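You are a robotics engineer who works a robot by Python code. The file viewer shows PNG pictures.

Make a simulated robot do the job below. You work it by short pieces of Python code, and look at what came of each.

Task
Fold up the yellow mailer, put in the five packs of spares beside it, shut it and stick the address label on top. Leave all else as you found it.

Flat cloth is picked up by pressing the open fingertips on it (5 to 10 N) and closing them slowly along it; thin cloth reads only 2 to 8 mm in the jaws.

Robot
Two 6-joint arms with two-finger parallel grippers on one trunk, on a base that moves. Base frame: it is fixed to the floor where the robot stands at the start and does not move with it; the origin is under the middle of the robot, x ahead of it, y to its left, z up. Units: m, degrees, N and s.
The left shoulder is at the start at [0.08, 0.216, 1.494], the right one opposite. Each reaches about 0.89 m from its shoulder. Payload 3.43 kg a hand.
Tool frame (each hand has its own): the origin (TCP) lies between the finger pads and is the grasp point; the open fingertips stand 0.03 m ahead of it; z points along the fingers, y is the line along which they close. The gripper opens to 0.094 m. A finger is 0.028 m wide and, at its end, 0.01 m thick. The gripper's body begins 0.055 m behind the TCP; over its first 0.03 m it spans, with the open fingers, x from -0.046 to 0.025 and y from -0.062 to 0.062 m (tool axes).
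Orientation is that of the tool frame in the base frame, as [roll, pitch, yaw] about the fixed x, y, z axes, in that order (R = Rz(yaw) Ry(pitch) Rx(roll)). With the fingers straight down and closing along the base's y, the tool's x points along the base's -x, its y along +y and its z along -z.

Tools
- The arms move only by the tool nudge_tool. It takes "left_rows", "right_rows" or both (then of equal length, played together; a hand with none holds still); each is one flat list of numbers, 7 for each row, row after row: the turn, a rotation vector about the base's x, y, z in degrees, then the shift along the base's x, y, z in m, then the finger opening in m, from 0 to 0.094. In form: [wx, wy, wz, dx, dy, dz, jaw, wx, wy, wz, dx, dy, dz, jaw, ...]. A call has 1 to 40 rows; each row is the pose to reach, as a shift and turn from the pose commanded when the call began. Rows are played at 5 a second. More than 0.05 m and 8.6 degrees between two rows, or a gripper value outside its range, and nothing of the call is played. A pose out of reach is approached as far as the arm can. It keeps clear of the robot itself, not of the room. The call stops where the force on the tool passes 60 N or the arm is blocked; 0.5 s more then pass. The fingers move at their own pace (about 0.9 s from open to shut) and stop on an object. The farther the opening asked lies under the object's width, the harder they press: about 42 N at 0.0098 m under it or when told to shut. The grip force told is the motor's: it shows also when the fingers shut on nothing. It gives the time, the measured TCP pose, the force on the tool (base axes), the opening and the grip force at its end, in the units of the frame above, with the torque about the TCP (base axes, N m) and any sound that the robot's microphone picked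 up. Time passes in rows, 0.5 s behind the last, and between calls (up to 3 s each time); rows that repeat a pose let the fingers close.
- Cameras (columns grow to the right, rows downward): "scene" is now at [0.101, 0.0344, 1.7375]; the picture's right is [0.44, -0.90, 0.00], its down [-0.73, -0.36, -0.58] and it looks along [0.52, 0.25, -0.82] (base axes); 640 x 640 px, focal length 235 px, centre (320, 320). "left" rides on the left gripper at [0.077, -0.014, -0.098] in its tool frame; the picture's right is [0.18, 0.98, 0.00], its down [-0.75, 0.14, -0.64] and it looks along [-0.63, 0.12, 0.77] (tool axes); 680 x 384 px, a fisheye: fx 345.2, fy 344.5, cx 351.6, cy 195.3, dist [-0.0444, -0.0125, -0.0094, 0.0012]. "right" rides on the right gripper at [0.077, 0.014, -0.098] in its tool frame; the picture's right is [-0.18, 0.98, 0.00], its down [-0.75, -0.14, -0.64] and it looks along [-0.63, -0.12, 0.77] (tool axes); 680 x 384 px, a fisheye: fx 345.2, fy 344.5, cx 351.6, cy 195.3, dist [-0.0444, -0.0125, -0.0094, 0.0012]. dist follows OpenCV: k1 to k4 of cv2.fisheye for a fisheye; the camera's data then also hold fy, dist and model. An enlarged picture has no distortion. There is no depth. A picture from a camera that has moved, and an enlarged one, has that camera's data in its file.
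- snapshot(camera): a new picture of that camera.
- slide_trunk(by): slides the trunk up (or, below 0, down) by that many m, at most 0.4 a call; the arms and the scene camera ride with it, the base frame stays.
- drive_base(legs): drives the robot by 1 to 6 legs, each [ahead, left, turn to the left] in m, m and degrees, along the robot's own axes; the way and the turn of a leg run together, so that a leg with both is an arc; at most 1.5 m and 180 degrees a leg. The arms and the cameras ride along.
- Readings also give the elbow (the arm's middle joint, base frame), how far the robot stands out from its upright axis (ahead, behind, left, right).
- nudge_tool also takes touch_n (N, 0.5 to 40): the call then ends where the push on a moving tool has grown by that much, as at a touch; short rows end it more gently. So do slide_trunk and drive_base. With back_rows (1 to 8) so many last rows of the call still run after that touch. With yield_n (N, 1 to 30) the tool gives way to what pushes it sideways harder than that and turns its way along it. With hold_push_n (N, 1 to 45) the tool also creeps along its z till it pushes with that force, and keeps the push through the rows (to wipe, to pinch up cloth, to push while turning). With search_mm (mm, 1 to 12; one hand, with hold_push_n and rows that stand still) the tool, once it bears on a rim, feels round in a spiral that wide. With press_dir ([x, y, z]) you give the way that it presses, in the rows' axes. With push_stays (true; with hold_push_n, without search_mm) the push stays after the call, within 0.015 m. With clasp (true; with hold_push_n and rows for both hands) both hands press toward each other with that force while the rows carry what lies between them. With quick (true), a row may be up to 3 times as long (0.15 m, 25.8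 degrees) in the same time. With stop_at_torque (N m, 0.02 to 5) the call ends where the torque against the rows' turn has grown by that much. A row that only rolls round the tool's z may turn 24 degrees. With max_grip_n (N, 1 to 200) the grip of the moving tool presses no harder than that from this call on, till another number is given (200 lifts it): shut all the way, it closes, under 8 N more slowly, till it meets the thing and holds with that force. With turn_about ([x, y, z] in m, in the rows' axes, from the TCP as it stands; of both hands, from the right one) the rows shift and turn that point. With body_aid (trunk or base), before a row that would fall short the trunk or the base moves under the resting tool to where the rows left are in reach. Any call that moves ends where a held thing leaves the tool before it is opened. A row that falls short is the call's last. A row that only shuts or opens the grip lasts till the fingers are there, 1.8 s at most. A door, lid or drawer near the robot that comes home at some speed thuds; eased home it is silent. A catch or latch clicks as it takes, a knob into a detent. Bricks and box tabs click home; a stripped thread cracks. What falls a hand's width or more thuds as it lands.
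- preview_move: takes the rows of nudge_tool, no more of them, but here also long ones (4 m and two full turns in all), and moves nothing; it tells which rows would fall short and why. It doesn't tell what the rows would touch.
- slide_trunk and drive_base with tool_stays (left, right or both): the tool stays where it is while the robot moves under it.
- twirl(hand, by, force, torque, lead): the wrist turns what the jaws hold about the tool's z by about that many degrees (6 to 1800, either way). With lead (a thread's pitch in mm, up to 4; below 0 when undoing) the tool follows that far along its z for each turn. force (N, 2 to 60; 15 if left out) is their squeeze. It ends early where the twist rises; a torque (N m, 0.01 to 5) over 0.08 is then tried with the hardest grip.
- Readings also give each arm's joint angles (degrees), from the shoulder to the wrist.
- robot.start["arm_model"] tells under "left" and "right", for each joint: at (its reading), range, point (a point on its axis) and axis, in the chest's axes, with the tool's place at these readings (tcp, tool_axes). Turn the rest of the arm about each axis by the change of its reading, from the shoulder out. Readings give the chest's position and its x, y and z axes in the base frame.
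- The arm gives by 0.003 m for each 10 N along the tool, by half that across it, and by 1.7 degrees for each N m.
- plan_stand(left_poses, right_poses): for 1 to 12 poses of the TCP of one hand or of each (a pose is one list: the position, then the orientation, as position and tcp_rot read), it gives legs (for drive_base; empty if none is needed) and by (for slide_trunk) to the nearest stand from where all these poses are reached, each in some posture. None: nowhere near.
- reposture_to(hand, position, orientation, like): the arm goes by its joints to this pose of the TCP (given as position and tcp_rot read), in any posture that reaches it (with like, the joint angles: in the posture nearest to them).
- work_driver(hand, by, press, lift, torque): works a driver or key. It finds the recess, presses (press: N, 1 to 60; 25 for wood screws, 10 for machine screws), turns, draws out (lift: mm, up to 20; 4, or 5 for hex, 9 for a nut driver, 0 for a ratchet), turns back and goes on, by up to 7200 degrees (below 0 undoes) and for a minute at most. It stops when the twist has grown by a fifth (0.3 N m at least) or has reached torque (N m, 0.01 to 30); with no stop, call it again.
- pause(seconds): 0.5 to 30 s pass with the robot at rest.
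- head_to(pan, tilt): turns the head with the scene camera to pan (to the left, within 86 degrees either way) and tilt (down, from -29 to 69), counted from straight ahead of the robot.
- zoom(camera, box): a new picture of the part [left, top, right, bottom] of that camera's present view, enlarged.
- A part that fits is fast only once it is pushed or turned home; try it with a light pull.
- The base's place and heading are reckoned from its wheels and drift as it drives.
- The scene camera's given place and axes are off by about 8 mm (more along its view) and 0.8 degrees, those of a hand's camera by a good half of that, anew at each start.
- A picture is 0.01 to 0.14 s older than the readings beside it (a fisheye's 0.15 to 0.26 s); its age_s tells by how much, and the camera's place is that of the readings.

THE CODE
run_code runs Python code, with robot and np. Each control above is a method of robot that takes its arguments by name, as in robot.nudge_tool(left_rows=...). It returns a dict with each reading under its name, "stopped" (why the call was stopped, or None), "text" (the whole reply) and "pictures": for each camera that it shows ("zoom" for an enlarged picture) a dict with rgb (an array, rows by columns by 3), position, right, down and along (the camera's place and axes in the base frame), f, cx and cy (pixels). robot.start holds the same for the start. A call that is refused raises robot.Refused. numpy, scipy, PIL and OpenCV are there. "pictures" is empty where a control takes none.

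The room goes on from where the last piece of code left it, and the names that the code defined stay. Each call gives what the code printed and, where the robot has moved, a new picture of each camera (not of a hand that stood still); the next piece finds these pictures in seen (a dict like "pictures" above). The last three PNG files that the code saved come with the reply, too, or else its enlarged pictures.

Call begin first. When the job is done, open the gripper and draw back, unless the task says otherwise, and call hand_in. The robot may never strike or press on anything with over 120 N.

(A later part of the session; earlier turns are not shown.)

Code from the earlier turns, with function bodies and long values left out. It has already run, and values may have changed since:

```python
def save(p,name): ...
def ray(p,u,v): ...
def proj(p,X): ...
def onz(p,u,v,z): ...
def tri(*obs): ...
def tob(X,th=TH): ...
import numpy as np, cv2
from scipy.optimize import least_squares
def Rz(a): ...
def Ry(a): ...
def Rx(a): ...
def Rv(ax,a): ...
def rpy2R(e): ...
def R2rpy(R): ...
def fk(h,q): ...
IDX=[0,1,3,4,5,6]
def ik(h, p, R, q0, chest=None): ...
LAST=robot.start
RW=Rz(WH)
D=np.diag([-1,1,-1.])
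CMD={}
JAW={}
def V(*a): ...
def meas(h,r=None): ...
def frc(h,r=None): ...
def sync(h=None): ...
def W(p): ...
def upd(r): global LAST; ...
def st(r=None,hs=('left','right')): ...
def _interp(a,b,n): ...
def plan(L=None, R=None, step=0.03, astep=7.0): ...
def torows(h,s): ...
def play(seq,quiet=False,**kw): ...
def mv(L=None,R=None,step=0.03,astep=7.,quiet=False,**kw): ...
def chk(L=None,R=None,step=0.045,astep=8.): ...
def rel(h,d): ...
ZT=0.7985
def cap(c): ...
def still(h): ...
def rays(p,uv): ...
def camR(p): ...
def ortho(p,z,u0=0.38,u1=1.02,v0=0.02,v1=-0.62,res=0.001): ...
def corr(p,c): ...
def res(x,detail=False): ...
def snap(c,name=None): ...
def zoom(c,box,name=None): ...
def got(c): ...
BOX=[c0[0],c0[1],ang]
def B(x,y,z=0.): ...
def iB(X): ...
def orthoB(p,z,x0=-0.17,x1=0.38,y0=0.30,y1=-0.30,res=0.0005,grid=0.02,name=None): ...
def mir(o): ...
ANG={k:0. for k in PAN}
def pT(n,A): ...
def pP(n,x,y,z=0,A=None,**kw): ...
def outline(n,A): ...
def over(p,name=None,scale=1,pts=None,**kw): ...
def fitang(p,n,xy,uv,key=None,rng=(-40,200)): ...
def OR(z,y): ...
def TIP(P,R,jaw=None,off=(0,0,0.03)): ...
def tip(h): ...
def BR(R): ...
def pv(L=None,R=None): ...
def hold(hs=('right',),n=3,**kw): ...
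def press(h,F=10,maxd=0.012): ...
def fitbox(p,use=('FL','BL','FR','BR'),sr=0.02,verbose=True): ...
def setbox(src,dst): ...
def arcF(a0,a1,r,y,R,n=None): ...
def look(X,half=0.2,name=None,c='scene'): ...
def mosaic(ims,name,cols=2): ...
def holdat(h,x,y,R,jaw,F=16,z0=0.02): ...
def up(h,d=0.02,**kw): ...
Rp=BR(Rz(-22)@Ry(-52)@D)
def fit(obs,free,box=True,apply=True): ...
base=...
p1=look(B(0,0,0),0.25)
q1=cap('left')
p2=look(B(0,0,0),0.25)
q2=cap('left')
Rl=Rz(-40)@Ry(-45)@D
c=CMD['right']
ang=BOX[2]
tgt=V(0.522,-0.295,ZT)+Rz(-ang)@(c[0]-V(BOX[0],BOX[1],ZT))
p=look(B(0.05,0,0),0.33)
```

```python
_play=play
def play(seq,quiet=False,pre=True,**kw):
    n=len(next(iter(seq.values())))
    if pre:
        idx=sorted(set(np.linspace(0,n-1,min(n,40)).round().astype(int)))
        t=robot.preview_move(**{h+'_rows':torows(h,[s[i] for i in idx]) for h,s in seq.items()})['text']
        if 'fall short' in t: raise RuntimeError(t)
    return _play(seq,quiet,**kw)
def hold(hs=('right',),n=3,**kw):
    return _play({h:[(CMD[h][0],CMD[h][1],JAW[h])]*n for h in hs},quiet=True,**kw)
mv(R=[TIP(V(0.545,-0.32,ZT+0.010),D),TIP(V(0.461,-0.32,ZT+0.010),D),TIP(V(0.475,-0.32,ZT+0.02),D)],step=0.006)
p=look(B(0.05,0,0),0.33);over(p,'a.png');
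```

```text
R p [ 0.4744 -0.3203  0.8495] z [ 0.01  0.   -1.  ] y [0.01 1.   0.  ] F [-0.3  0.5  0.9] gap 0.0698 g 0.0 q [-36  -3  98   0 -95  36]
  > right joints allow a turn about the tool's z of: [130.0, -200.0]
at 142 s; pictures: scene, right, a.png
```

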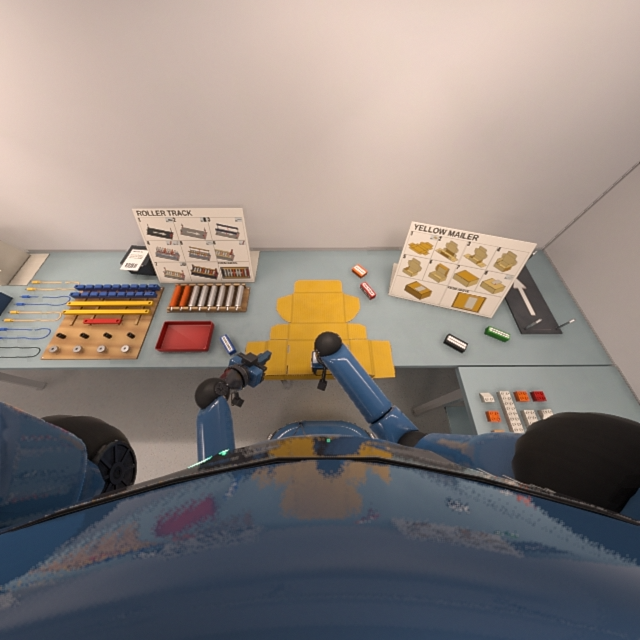

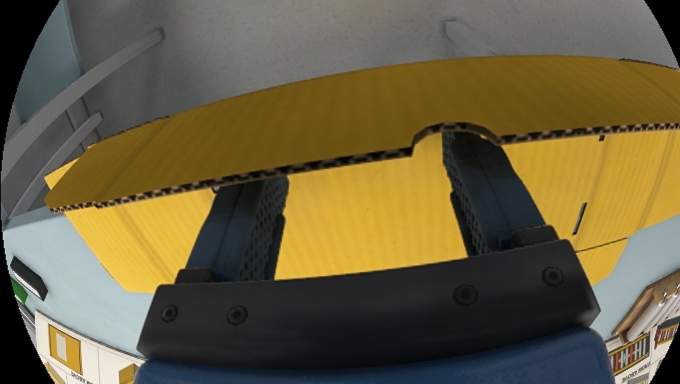

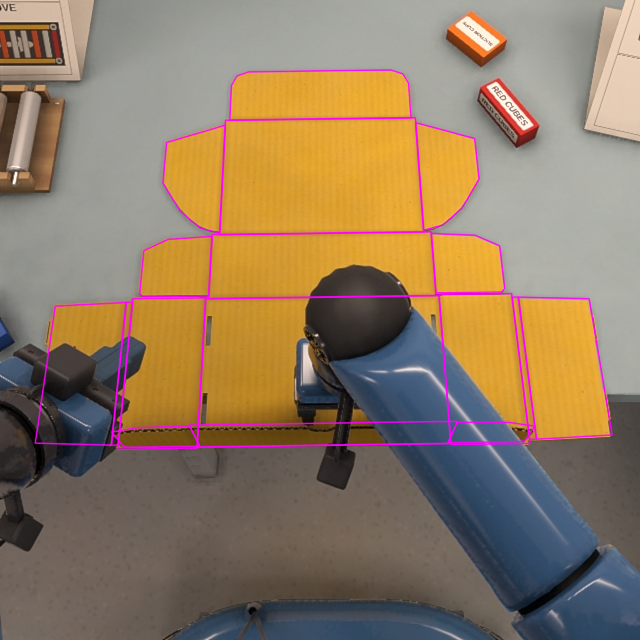

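```python
ANG['F']=86
def toolL(yaw,inc,roll=0): return Rz(yaw)@Ry(-(90-inc))@D@Rz(roll)
def ikW(h,pose,q0,du=0,dz=0,dv=0):
    ch=(np.array(LAST['chest position'])+RW@V(du,dv,dz),np.array(LAST['chest axes']).T)
    return ik(h,RW@pose[0],RW@pose[1],q0,ch)
def arcpt(a,r,y): return B(0.077+r*np.cos(np.radians(a)),y,0.002+r*np.sin(np.radians(a)))
for du,dz in ((0,0),(0,-0.06),(0.06,-0.03)):
  for yaw0 in (-60,-75,-90):
    q=np.array([30,20,0,60,40,-60,0.]);out=[]
    for a,yw in ((5,yaw0),(45,(yaw0-90)/2),(90,-100),(120,-100),(148,-95)):
        q,e=ikW('left',TIP(arcpt(a,0.16,0.14),toolL(yw,35)),q,du,dz);out.append((q[IDX].round().astype(int).tolist(),round(e,3)))
    print(du,dz,yaw0,out)
```

```text
0 0 -60 [([12, 29, 34, 63, -61, -104], 0.0), ([14, 21, 67, 55, -88, -92], 0.0), ([16, 15, 83, 55, -115, -98], 0.002), ([19, 1, 96, 55, -115, -100], 0.012), ([24, -7, 97, 51, -112, -108], 0.0)]
0 0 -75 [([13, 42, 12, 61, -65, -119], 0.017), ([15, 52, 2, 57, -83, -123], 0.037), ([15, 52, 2, 48, -104, -132], 0.086), ([18, 45, 2, 47, -107, -139], 0.118), ([24, 36, 2, 48, -103, -146], 0.121)]
0 0 -90 [([12, 44, 12, 54, -71, -124], 0.044), ([14, 54, 2, 54, -85, -126], 0.023), ([15, 52, 2, 48, -104, -132], 0.086), ([18, 45, 2, 47, -107, -139], 0.118), ([24, 36, 2, 48, -103, -146], 0.121)]
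0 -0.06 -60 [([12, 22, 58, 56, -69, -88], 0.0), ([14, 20, 79, 55, -94, -82], 0.0), ([16, 14, 94, 60, -115, -88], 0.024), ([19, 0, 107, 59, -115, -91], 0.033), ([23, -9, 109, 55, -115, -99], 0.014)]
0 -0.06 -75 [([13, 34, 37, 57, -78, -105], 0.0), ([14, 24, 72, 55, -99, -89], 0.0), ([16, 14, 94, 60, -115, -88], 0.024), ([19, 0, 107, 59, -115, -91], 0.033), ([23, -9, 109, 55, -115, -99], 0.014)]
0 -0.06 -90 [([13, 48, 12, 54, -79, -121], 0.017), ([14, 58, 2, 53, -93, -122], 0.046), ([15, 57, 2, 49, -111, -128], 0.11), ([17, 50, 2, 48, -115, -135], 0.147), ([23, 40, 2, 48, -111, -143], 0.154)]
0.06 -0.03 -60 [([14, 12, 67, 57, -70, -90], 0.0), ([16, 10, 87, 55, -95, -85], 0.0), ([18, 3, 102, 59, -115, -92], 0.026), ([21, -10, 112, 56, -115, -98], 0.033), ([28, -18, 111, 51, -115, -108], 0.015)]
0.06 -0.03 -75 [([15, 22, 52, 56, -80, -103], 0.0), ([16, 14, 81, 55, -100, -90], 0.0), ([18, 3, 102, 59, -115, -92], 0.026), ([21, -10, 112, 56, -115, -98], 0.033), ([28, -18, 111, 51, -115, -108], 0.015)]
0.06 -0.03 -90 [([14, 38, 23, 53, -84, -121], 0.0), ([16, 19, 75, 55, -105, -96], 0.0), ([18, 3, 102, 59, -115, -92], 0.026), ([21, -10, 112, 56, -115, -98], 0.033), ([28, -18, 111, 51, -115, -108], 0.015)]
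at 142 s; pictures: none, as the robot has not moved
```

```python
mv(R=[TIP(V(0.470,-0.32,ZT+0.010),D),TIP(V(0.446,-0.32,ZT+0.010),D),TIP(V(0.452,-0.32,ZT+0.012),D)],step=0.005,quiet=True)
BOX[0]=0.507
Rw=toolL(-63,35,-90)
Lw=[TIP(V(0.62,-0.10,0.94),toolL(-45,42,-20)),TIP(B(0.235,0.205,0.09),Rw)]
chk(L=Lw)
mv(L=Lw,step=0.03,astep=6)
p=look(B(0.08,0.08,0),0.33);over(p,'a.png');
```

```text
left 12 bad [] qend [ 20.  23.  58.  56. -79.  -3.] min [ 18. -27.  58.  39. -83. -52.] max [ 20.  23. 124.  56. -67.  -3.] maxstep 9.0
!! off by left [ 0.0049 -0.002  -0.0027]
L p [ 0.7357 -0.0701  0.903 ] z [ 0.37 -0.73 -0.57] y [-0.26  0.51 -0.82] F [-0.8  0.2  1.3] gap 0.0002 g 28.8 q [ 20  24  56  56 -79  -4]
  > left joints allow a turn about the tool's z of: [160.0, -170.0]
at 148 s; pictures: scene, right, left, a.png
```

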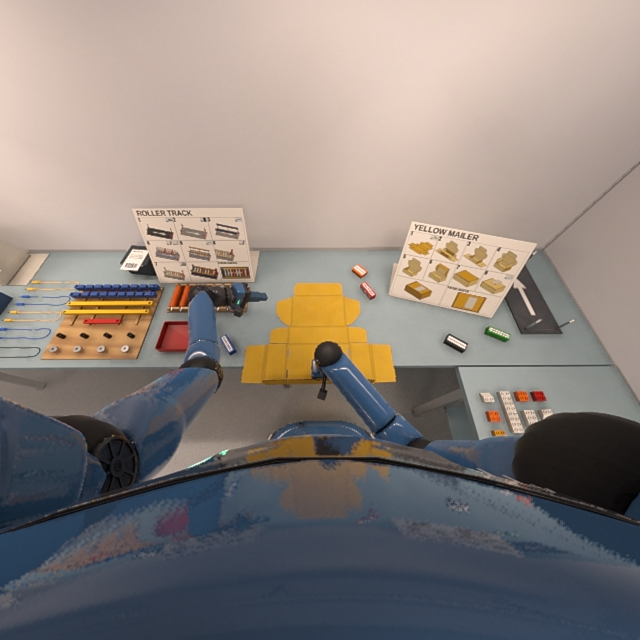

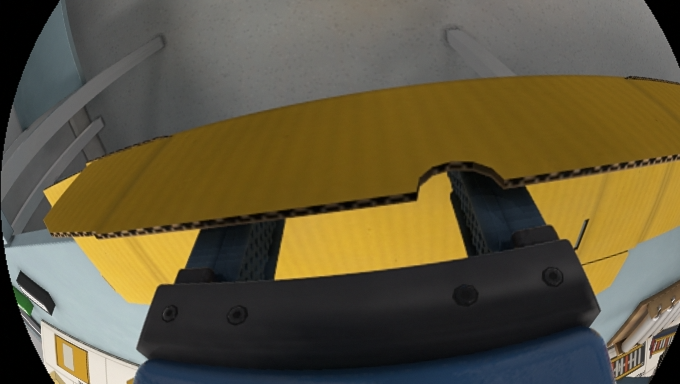

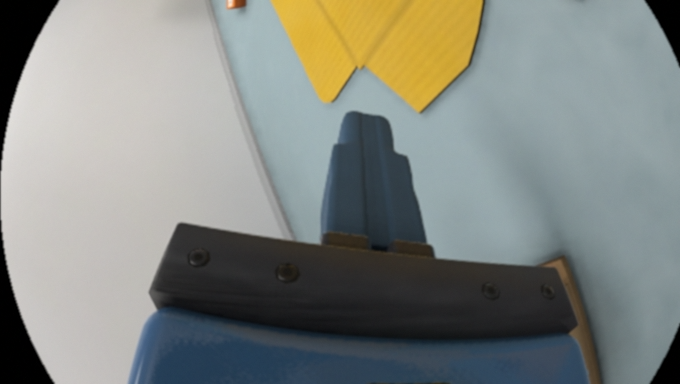

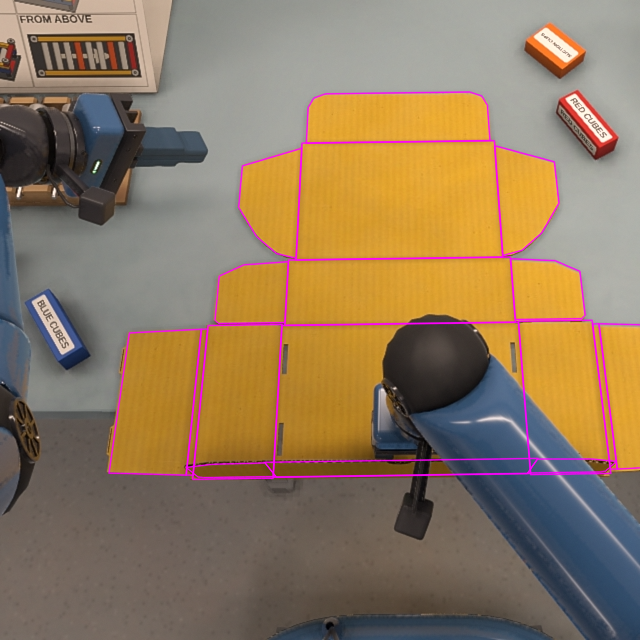

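```python
def _play(seq,quiet=False,**kw):
    n=len(next(iter(seq.values())));i=0
    while i<n:
        part={h:s[i:i+40] for h,s in seq.items()}
        r=upd(robot.nudge_tool(**{h+'_rows':torows(h,s) for h,s in part.items()},**kw))
        short='out of reach' in r['text']
        for h,s in part.items():
            JAW[h]=s[-1][2]
            if r['stopped'] or short or 'hold_push_n' in kw or 'yield_n' in kw: sync(h)
            else:
                CMD[h]=(s[-1][0],s[-1][1])
                p,R=meas(h);e=np.linalg.norm(p-CMD[h][0])
                if e>0.004+0.0004*np.linalg.norm(frc(h)): print('!! off by',h,(p-CMD[h][0]).round(4))
        if r['stopped'] or short: break
        i+=40
    if not quiet or short: st(r,list(seq))
    return r
def settle(h):
    hold((h,),3); d=meas(h)[0]-CMD[h][0]; sync(h); print('resync',h,d.round(4))
def st(r=None,hs=('left','right')):
    r=r or LAST
    for h in hs:
        p,R=meas(h,r)
        print(h[0].upper(),'tipB',(iB(p+0.03*R[:,2])*1000).round(1),'z',R[:,2].round(2),'y',R[:,1].round(2),'F',frc(h,r).round(1),'gap',r[h+'_finger_gap'],'g',r[h+'_gripper_force'],'q',np.round(r[h+'_joint angles']).astype(int)[[0,1,3,4,5,6]])
    for l in r['text'].split('\n'):
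        if not any(l.startswith(s) for s in ('time','left_','right_','trunk travel','robot x','stands out','chest','head pan','left joints allow','right joints allow','at ')): print('  >',l)
settle('left')
mv(L=TIP(B(0.232,0.200,0.035),Rw),step=0.01)
mv(R=TIP(V(0.450,-0.31,ZT-0.009),D),step=0.0015,touch_n=12)
p=look(B(0.08,0.08,0),0.33);over(p,'a.png');
```

```text
resync left [-0.0026  0.0007  0.0003]
L tipB [231.5 199.8  36.8] z [ 0.37 -0.73 -0.57] y [-0.26  0.51 -0.82] F [-0.2 -0.5  0.6] gap 0.0002 g 29.5 q [ 20  27  42  58 -72 -14]
R tipB [-59.3 -15.9  -8.3] z [ 0.01  0.   -1.  ] y [0.01 1.   0.  ] F [-0.3  0.   2. ] gap 0.0697 g 0.2 q [-40  -5  95   0 -90  40]
at 154 s; pictures: scene, right, left, a.png
```

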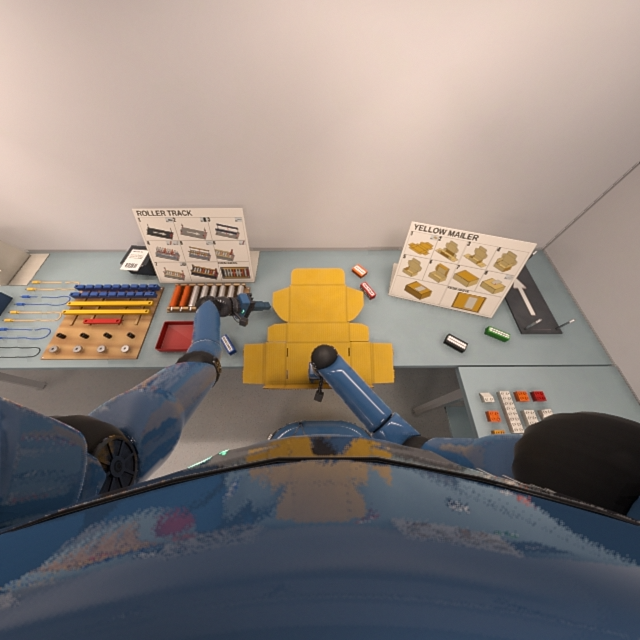

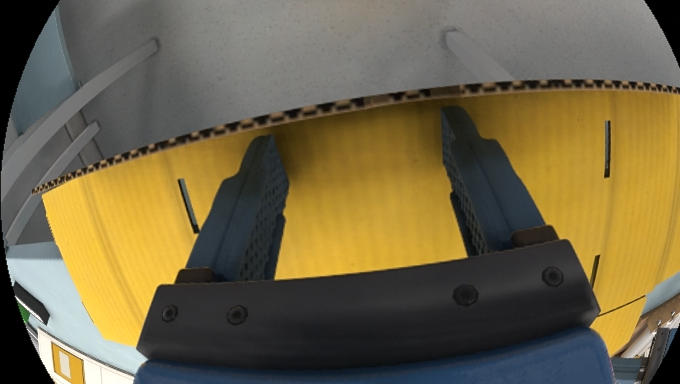

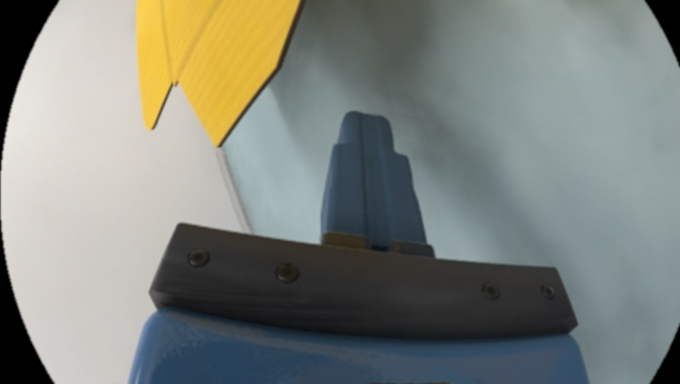

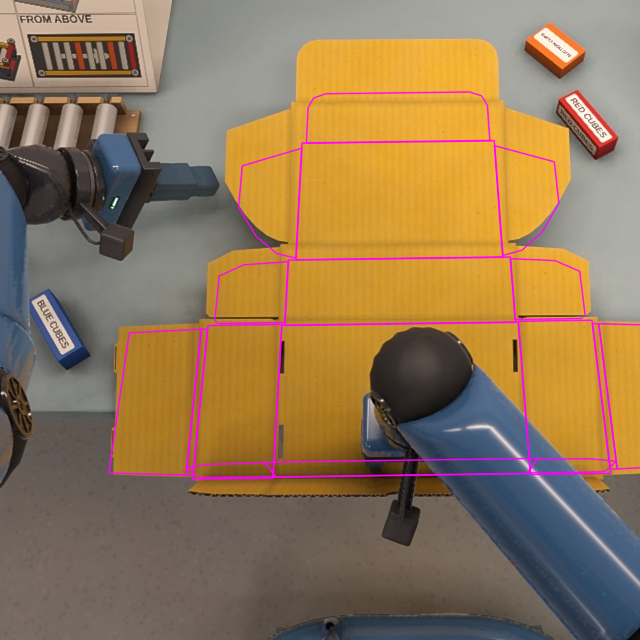

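```python
q=cap('left')
for a,b in (((227,130),(220,146)),((225,184),(279,68))):
    X,e=tri((p,*a),(q,*b));print(iB(X),e)
mv(L=[TIP(B(0.238,0.165,0.022),Rw),TIP(B(0.240,0.135,0.018),Rw)],step=0.008,touch_n=6)
mv(R=TIP(V(0.450,-0.31,ZT+0.02),D),step=0.002)
p=look(B(0.08,0.08,0),0.33);over(p,'a.png');
```

```text
[0.2565 0.1746 0.0907] [0.0013, 0.0013]
[0.2024 0.1761 0.0751] [0.0006, 0.0006]
L tipB [240.1 133.4  18.7] z [ 0.37 -0.73 -0.58] y [-0.26  0.51 -0.82] F [ 0.1  0.3 -0.3] gap 0.0002 g 29.5 q [ 12  27  38  61 -64 -13]
R tipB [-59.  -15.1  21.2] z [ 0.01 -0.   -1.  ] y [ 0.01  1.   -0.  ] F [ 0.6 -0.1  0.1] gap 0.0698 g 0.1 q [-40  -5 101   0 -95  40]
at 161 s; pictures: scene, right, left, a.png
```

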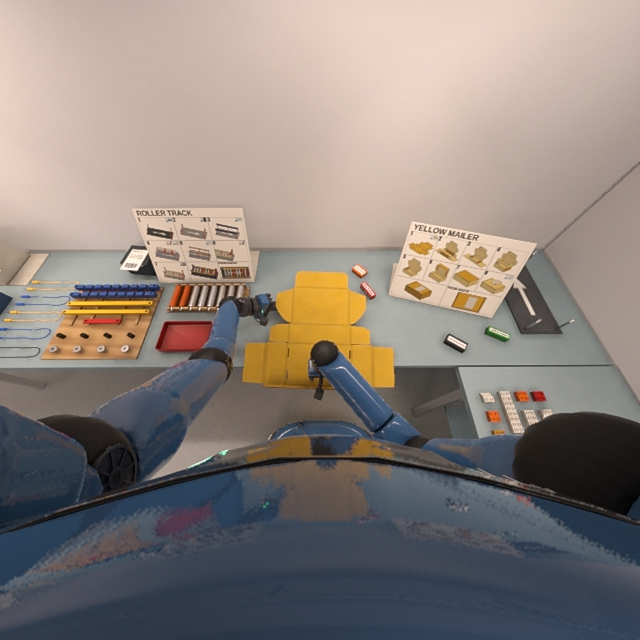

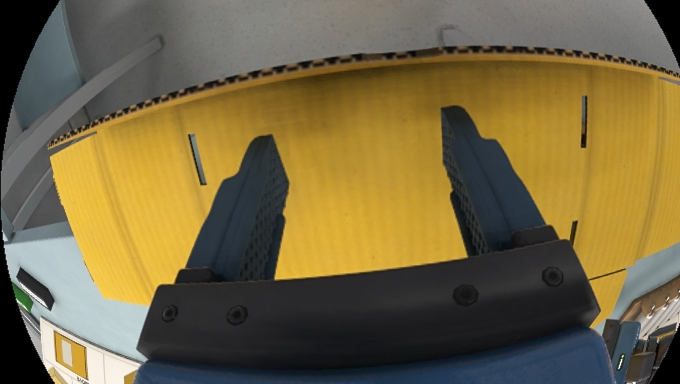

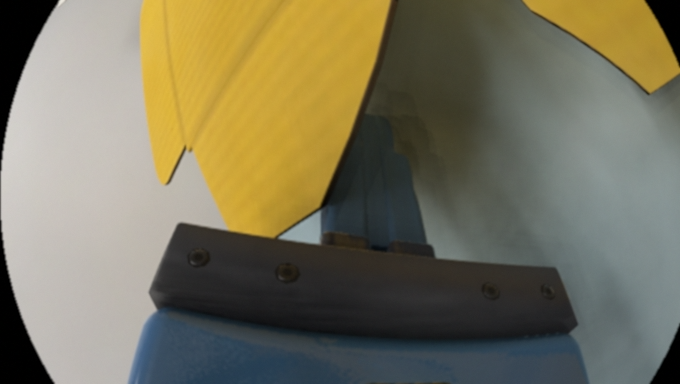

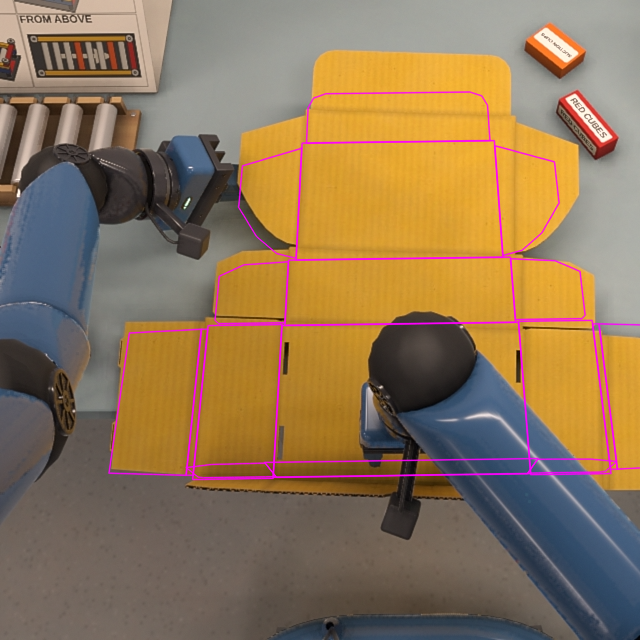

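```python
RH=Ry(-15)@D
mv(R=[TIP(B(-0.05,-0.015,0.045),D),TIP(B(0.022,-0.005,0.035),RH,0.08)],step=0.015)
mv(R=TIP(B(0.022,-0.005,-0.005),RH),step=0.002,touch_n=9)
press('right',20)
p=look(B(0.08,0.08,0),0.33);over(p,'a.png',Bk=15);
```

```text
R tipB [19.6 -5.2 35.3] z [ 0.26 -0.   -0.97] y [ 0.  1. -0.] F [-0.4 -1.  -0.3] gap 0.08 g 0.2 q [-39  -2  98 -10 -85  39]
R tipB [19.9 -5.4 12.4] z [ 0.26 -0.   -0.97] y [ 0.  1. -0.] F [-0.6  0.2  3.1] gap 0.0799 g 0.0 q [-39  -2  94 -10 -80  40]
  > stopped in row 15 (right hand): the force on the tool changed by as much as was asked; the commanded pose now lies on the row's line, as far along as the tool got
press: too deep
right press [ 0.5 -1.6 17.3] tip [ 0.0213 -0.0056  0.0082]
at 172 s; pictures: scene, right, a.png
```

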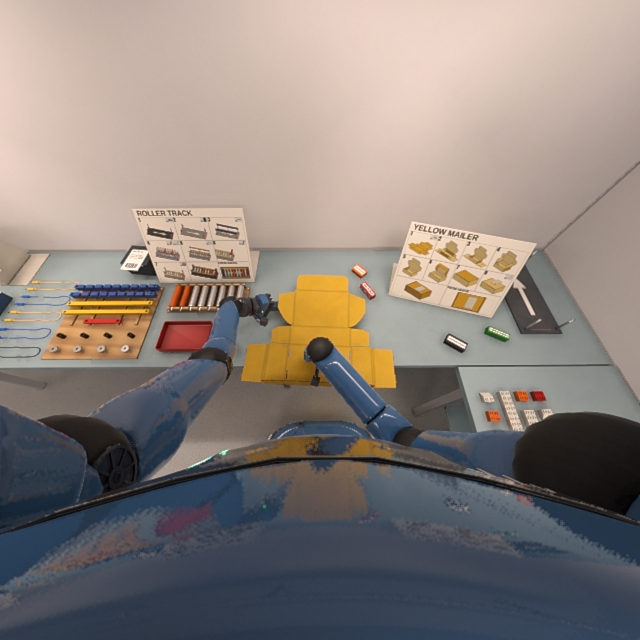

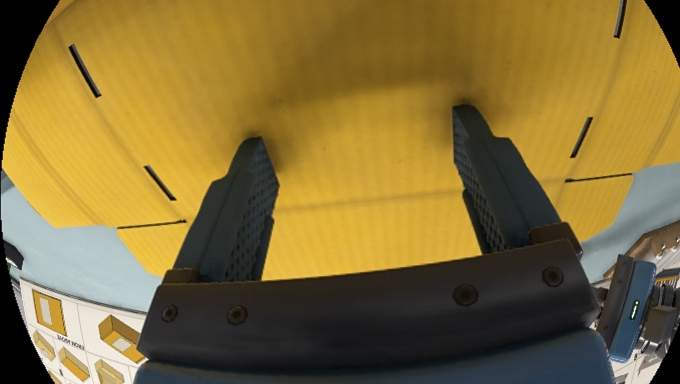

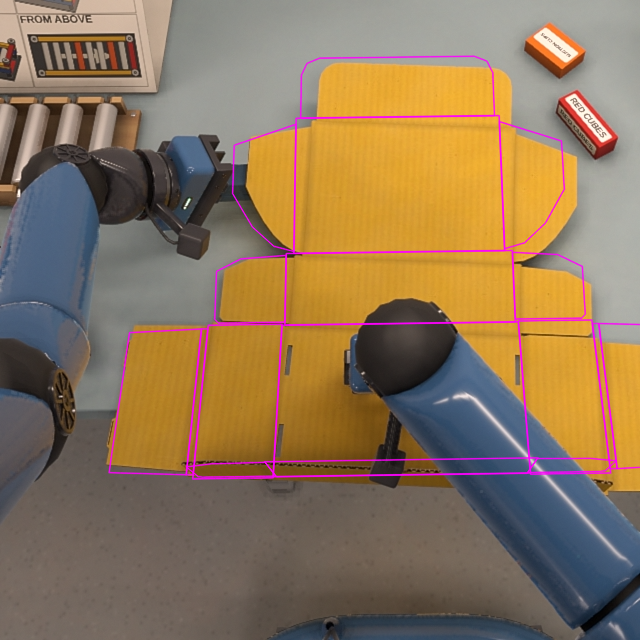

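```python
ANG.update(Bk=12,lid=3,wL=5)
q=cap('left');qr=cap('right')
fit([(p,'floor',(40.5,114.2),(289,359)),(p,'floor',(40.5,-114.2),(517,369)),(p,'floor',(71,276),(134,325)),(qr,'floor',(-40.5,-114.2),(85,71)),(qr,'floor',(40.5,114.2),(581,137)),
     (p,'Bk',(134,-190),(591,282)),(p,'lid',(272,-176),(577,157)),(p,'wL',(272,176),(249,141))],['Bk','lid','wL'])
Rw=BR(toolL(-63,35,-90))
def CP(a,r,y,R,back=0.04): return TIP(arcpt(a,r,y),R,None,(0,0,0.03-back))
C=iB(tip('left')-0.04*meas('left')[1][:,2]);print(C,np.degrees(np.arctan2(C[2],C[0]-0.077)),np.hypot(C[2],C[0]-0.077))
Lw=[CP(a,0.157,0.165,Rw) for a in np.arange(20,66,5)]
mv(L=Lw,step=0.007,touch_n=8)
p=look(B(0.08,0.05,0.05),0.33);over(p,'a.png',Bk=50,lid=15,wL=20);
```

```text
BOX [ 0.4983 -0.2937 -3.652 ] {'Bk': 19.8, 'lid': -8.8, 'wL': 7.1} res [1.4 1.6 0.8 2.8 1.7 1.6 0.3 0.9]
[0.222  0.1773 0.0432] 16.60144342647979 0.15132611581785757
L tipB [157.8 136.1 122.7] z [ 0.32 -0.75 -0.58] y [-0.23  0.53 -0.82] F [ 2.4  1.1 -1.4] gap 0.0002 g 29.1 q [ 14   7  87  54 -84   9]
at 178 s; pictures: scene, left, a.png
```

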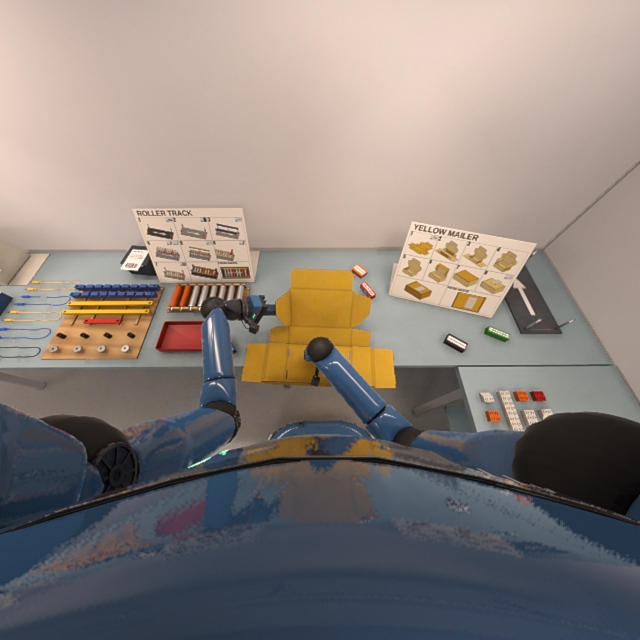

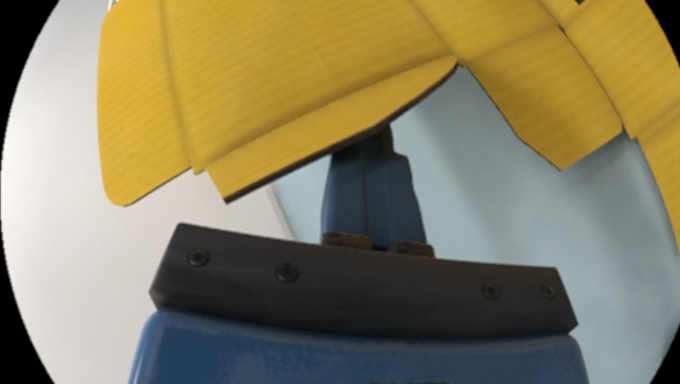

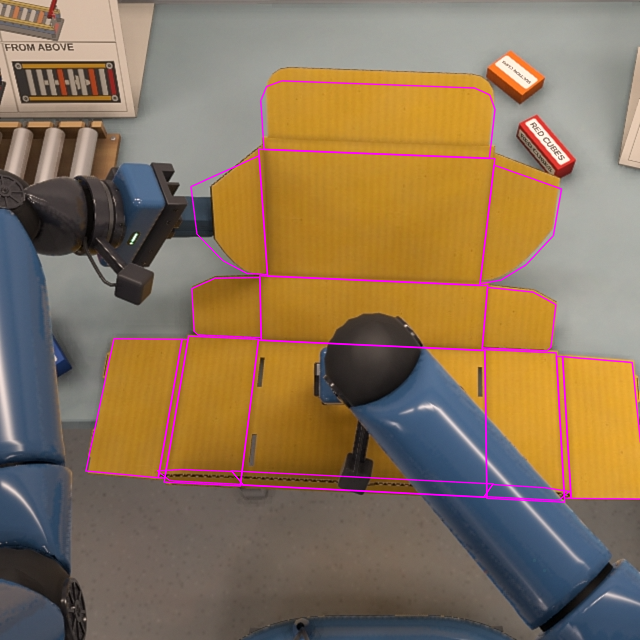

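```python
ANG.update(Bk=50,lid=10,wL=45)
q=cap('left')
fit([(p,'floor',(40.5,114.2),(261,372)),(p,'floor',(40.5,-114.2),(480,381)),(p,'floor',(71,276),(114,338)),(p,'floor',(-40.5,114.2),(253,449)),
     (p,'Bk',(134,-190),(556,302)),(q,'Bk',(134,190),(561,170)),(q,'lid',(154,110),(458,64)),(q,'lid',(302,110),(198,173)),(p,'lid',(272,-176),(559,180)),(p,'wL',(272,176),(211,180)),(q,'wL',(272,176),(226,202))],['Bk','lid','wL'])
mosaic([over(p),over(q)],'a.png')
```

```text
BOX [ 0.5009 -0.2937 -3.7948] {'Bk': 51.7, 'lid': 4.5, 'wL': 53.0} res [2.5 2.  2.5 4.1 1.1 1.9 7.8 3.8 1.5 5.5 2.7]
at 178 s; pictures: a.png
```

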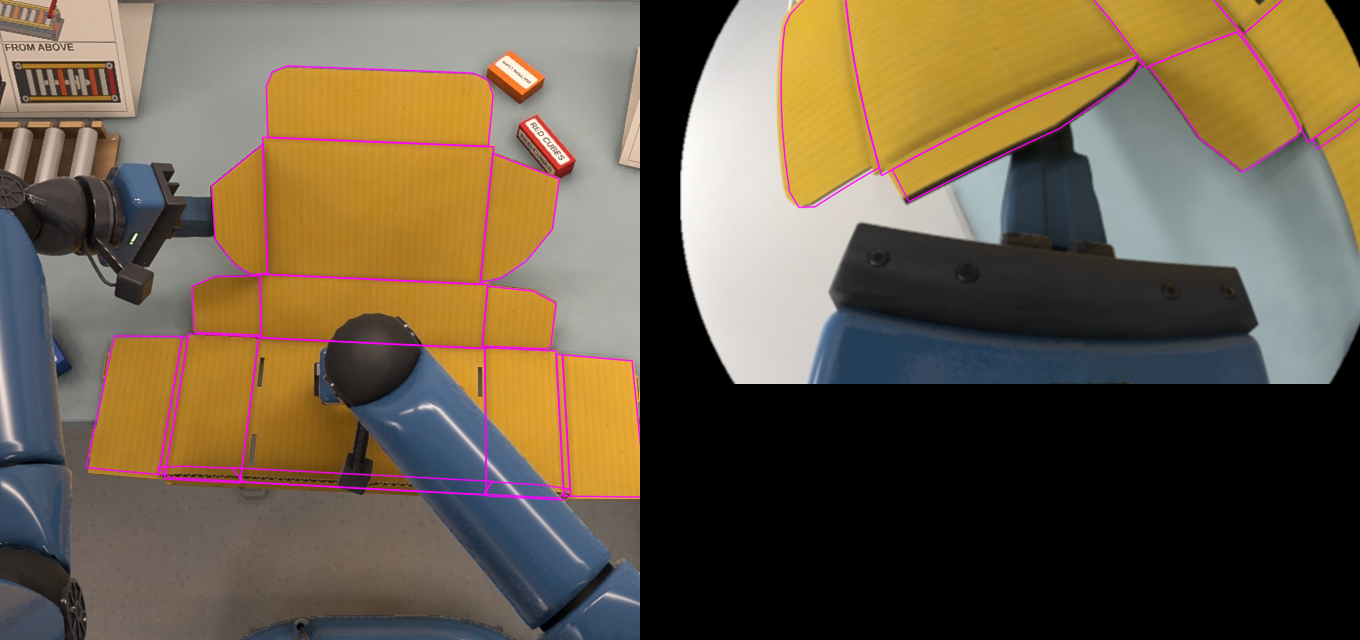

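```python
def TP(a,r,y,R): return TIP(arcpt(a,r,y),R)
Lw=[TP(53,0.146,0.120,Rw),TP(50,0.145,0.100,Rw)]+[TP(a,0.143,0.098,Rw) for a in np.arange(55,91,5)]
mv(L=Lw,step=0.007,touch_n=8); st(hs=['right'])
p=look(B(0.05,0.03,0.1),0.3);q=cap('left');mosaic([over(p,Bk=85,lid=15,wL=50),over(q,Bk=85,lid=15,wL=50)],'a.png')
```

```text
L tipB [ 76.   97.1 146.3] z [ 0.32 -0.75 -0.58] y [-0.23  0.53 -0.82] F [0.  0.3 0.3] gap 0.0002 g 28.9 q [ 11  -6 106  53 -86  15]
R tipB [27.2 -5.8  8.1] z [ 0.27  0.   -0.96] y [0. 1. 0.] F [ 0.9 -0.7 15.8] gap 0.0799 g 0.1 q [-39  -2  93 -10 -79  40]
at 185 s; pictures: scene, left, a.png
```

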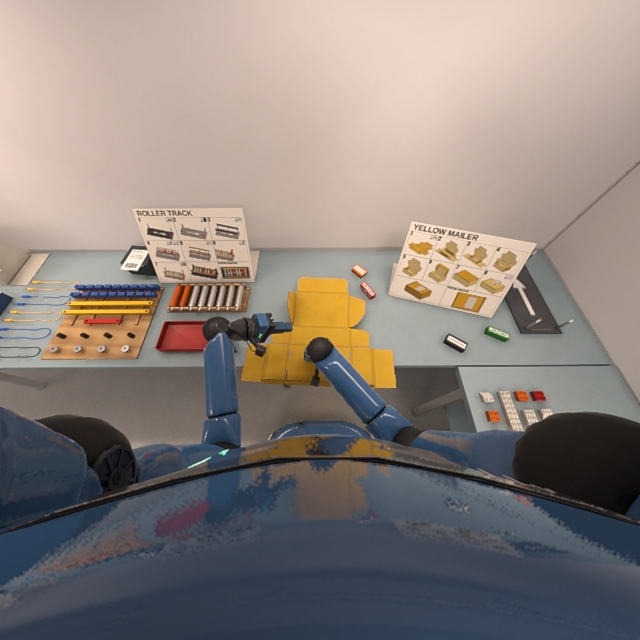

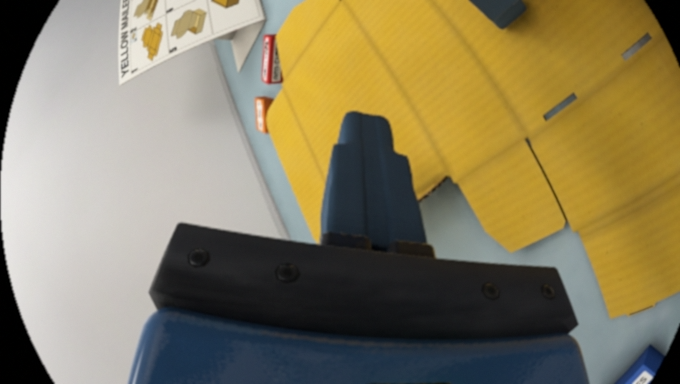

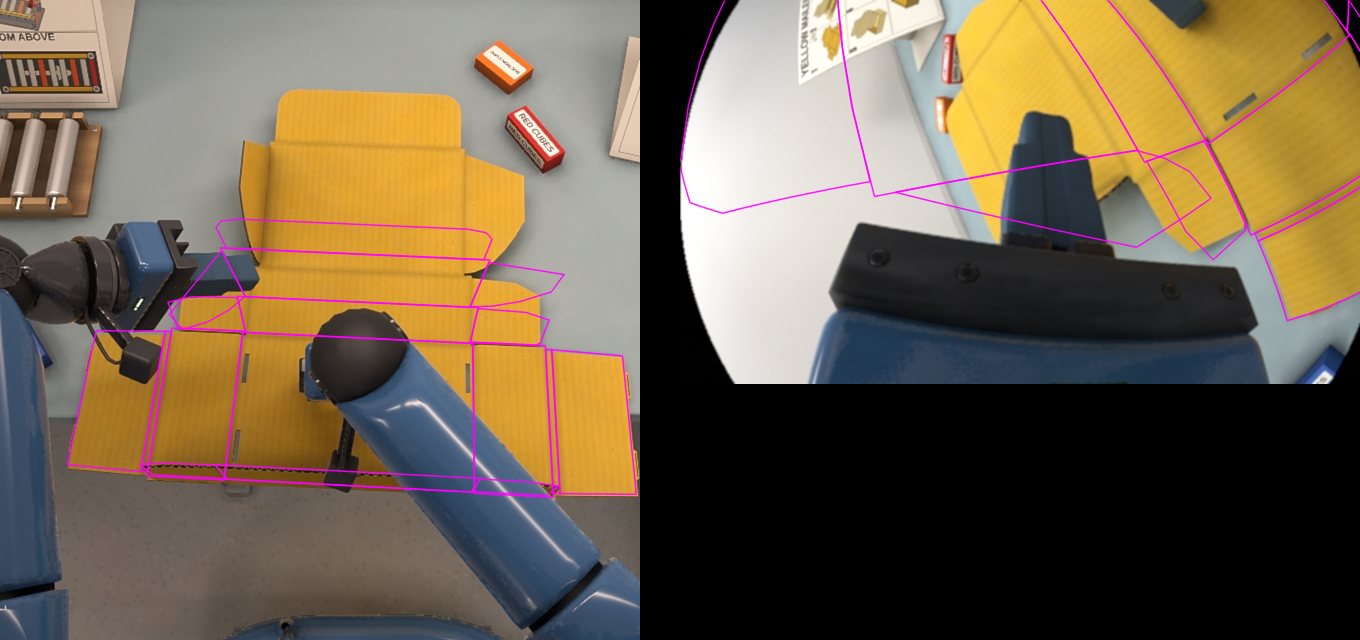

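```python
ANG.update(Bk=20,lid=-5,wL=60)
fit([(p,'floor',(40.5,114.2),(245,368)),(p,'floor',(40.5,-114.2),(468,378)),(p,'floor',(-40.5,114.2),(236,445)),(p,'floor',(71,-276),(622,356)),(q,'floor',(40.5,114.2),(560,106)),
     (p,'Bk',(134,-190),(539,298)),(q,'Bk',(134,190),(512,252)),(q,'Bk',(152,110),(448,177)),(p,'lid',(272,-176),(524,177)),(p,'lid',(302,110),(271,143)),(p,'wL',(272,176),(244,141))],['Bk','lid','wL'])
for x in (160,220,260,300,370): print(x,iB(pP('lid',x,110)))
mv(L=[TIP(B(0.12,0.20,0.15),Rw),TIP(B(0.235,0.20,0.08),Rw)],step=0.03)
p=look(B(0.1,0.03,0.05),0.3);q=cap('left');mosaic([over(p),over(q)],'a.png')
```

```text
BOX [ 0.4977 -0.2946 -3.6529] {'Bk': 12.5, 'lid': -5.1, 'wL': 72.5} res [0.4 0.9 0.3 2.  0.7 2.9 1.5 3.5 0.5 0.1 1.9]
160 [0.1582 0.11   0.0192]
220 [0.2177 0.11   0.0268]
260 [0.2574 0.11   0.0319]
300 [0.297 0.11  0.037]
370 [0.3665 0.11   0.046 ]
L tipB [234.2 197.8  82.2] z [ 0.32 -0.75 -0.57] y [-0.23  0.53 -0.82] F [-0.3  0.1  0.6] gap 0.0002 g 28.6 q [ 18  26  52  56 -79  -7]
at 187 s; pictures: scene, left, a.png
```

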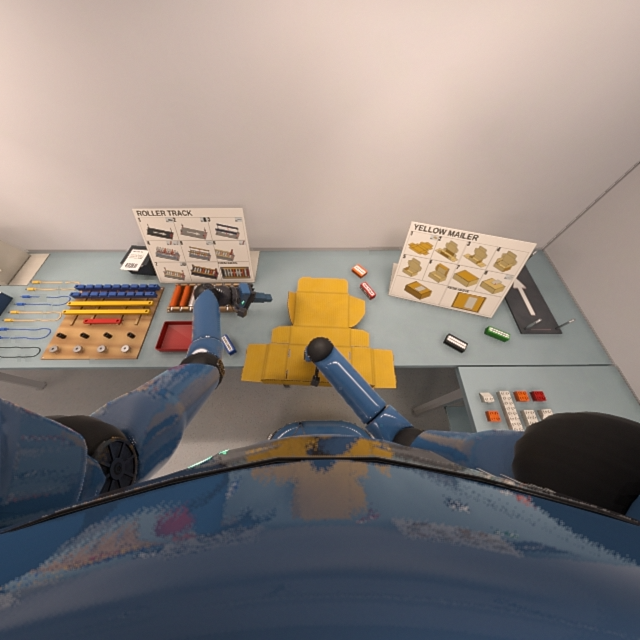

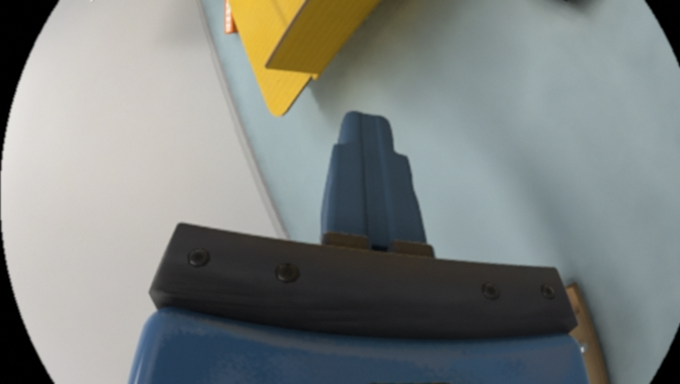

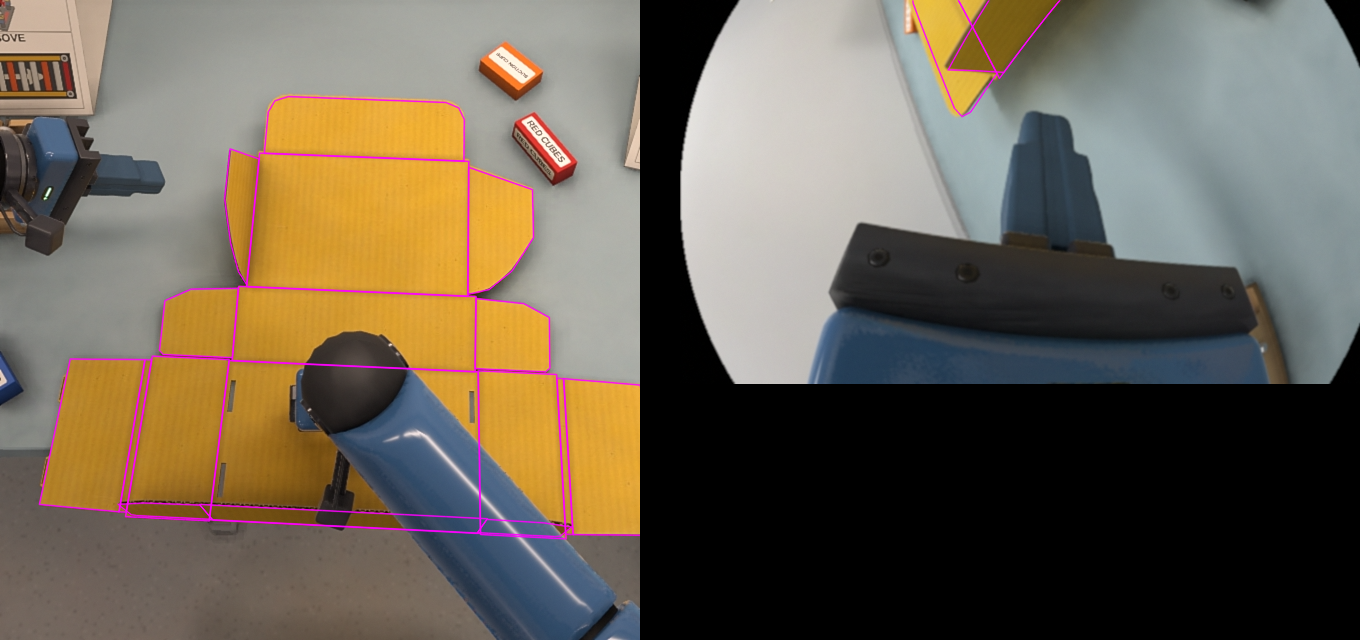

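```python
Rw=BR(toolL(-60,33,-90))
Lw=[TIP(B(0.240,0.165,0.045),Rw),TIP(B(0.245,0.135,0.015),Rw)]
L2=[TIP(B(0.250,0.100,0.014),Rw),TIP(B(0.252,0.082,0.016),Rw)]
chk(L=Lw+L2)
mv(L=Lw,step=0.008)
mv(L=L2,step=0.004,touch_n=8)
p=look(B(0.1,0.03,0.05),0.3);q=cap('left');mosaic([over(p),over(q)],'a.png')
```

```text
left 5 bad [] qend [  4.  29.  33.  67. -57. -15.] min [  4.  25.  30.  58. -74. -19.] max [ 16.  30.  49.  67. -57.  -9.] maxstep 15.0
L tipB [245.4 134.   15.9] z [ 0.37 -0.75 -0.55] y [-0.24  0.49 -0.84] F [0.4 0.4 0. ] gap 0.0002 g 29.2 q [ 11  30  31  66 -62 -18]
L tipB [252.   91.4  17.3] z [ 0.37 -0.75 -0.55] y [-0.24  0.49 -0.84] F [0.  0.3 0.5] gap 0.0002 g 29.2 q [  6  29  33  66 -58 -15]
  > stopped in row 13 (left hand): the force on the tool changed by as much as was asked; the commanded pose now lies on the row's line, as far along as the tool got
at 193 s; pictures: scene, left, a.png
```

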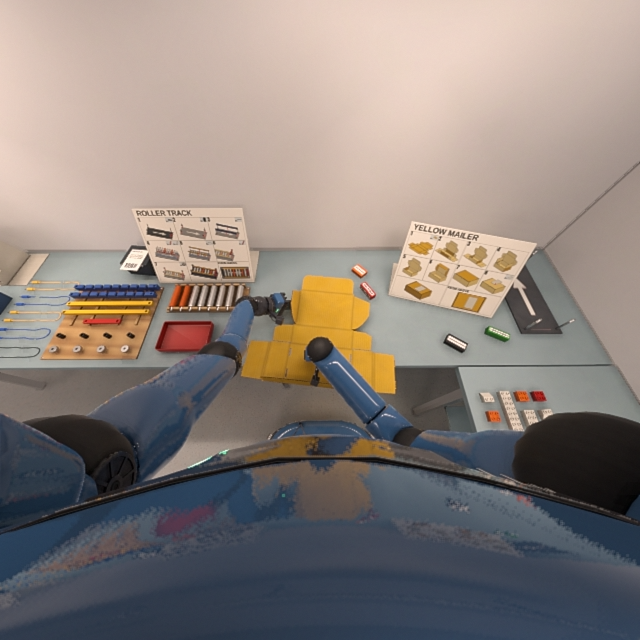

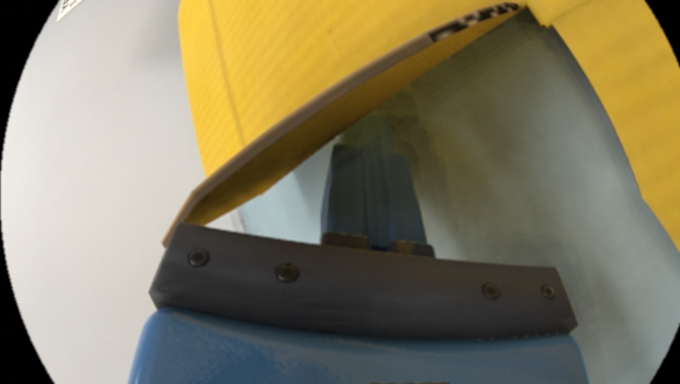

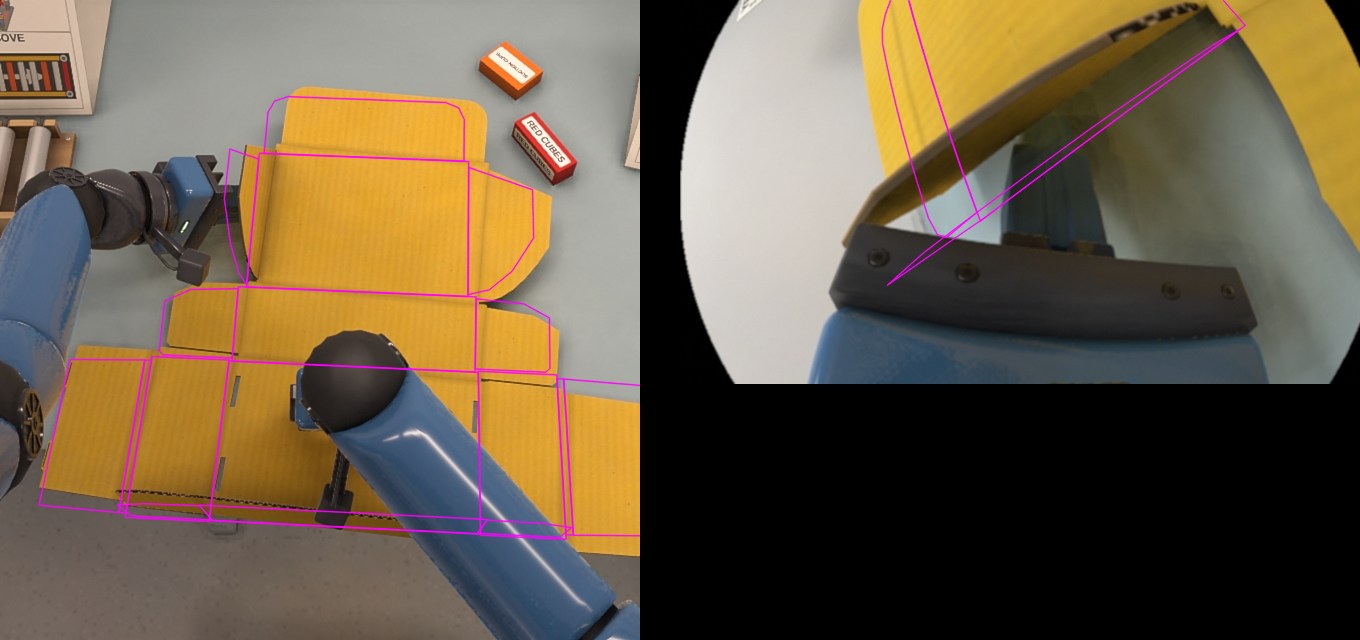

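```python
press('right',28)
p=look(B(0.1,0.03,0.05),0.3);q=cap('left')
ANG.update(Bk=15,lid=-4,wL=72)
fit([(p,'floor',(40.5,114.2),(235,391)),(p,'floor',(40.5,-114.2),(474,417)),(p,'floor',(-40.5,114.2),(220,473)),(p,'floor',(71,276),(77,346)),
     (p,'Bk',(134,-190),(559,331)),(p,'lid',(272,-176),(551,198)),(p,'lid',(302,-110),(489,163)),(p,'wL',(272,176),(246,145)),(q,'wL',(272,176),(163,243))],['Bk','lid','wL'])
st(); print(iB(pP('lid',250,110)))
mosaic([over(p),over(q)],'a.png')
```

```text
!! off by right [ 0.0005 -0.0003  0.007 ]
!! off by right [ 0.0005 -0.0002  0.0108]
!! off by right [ 0.0005 -0.0002  0.0108]
!! off by right [ 0.0004 -0.0002  0.0146]
!! off by right [ 0.0005 -0.0002  0.0146]
!! off by right [ 0.0004 -0.0002  0.0175]
!! off by right [ 0.0005 -0.0002  0.0174]
right press [-2.4 -4.8 26.9] tip [ 0.0302 -0.0042  0.0078]
BOX [ 0.4945 -0.2949 -7.3068] {'Bk': 13.1, 'lid': -0.1, 'wL': 74.1} res [0.4 0.1 1.1 1.8 0.8 1.1 0.9 0.7 0.3]
L tipB [246.3 108.5  17.5] z [ 0.38 -0.75 -0.55] y [-0.24  0.49 -0.84] F [ 0.3 -0.6 -0.1] gap 0.0002 g 29.1 q [  6  29  33  67 -58 -15]
R tipB [33.5 -1.6  7.8] z [ 0.27 -0.   -0.96] y [ 0.01  1.   -0.  ] F [-2.4 -4.8 26.9] gap 0.0795 g 0.1 q [-39  -1  92 -10 -79  40]
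[0.2455 0.11   0.0411]
at 197 s; pictures: scene, a.png
```

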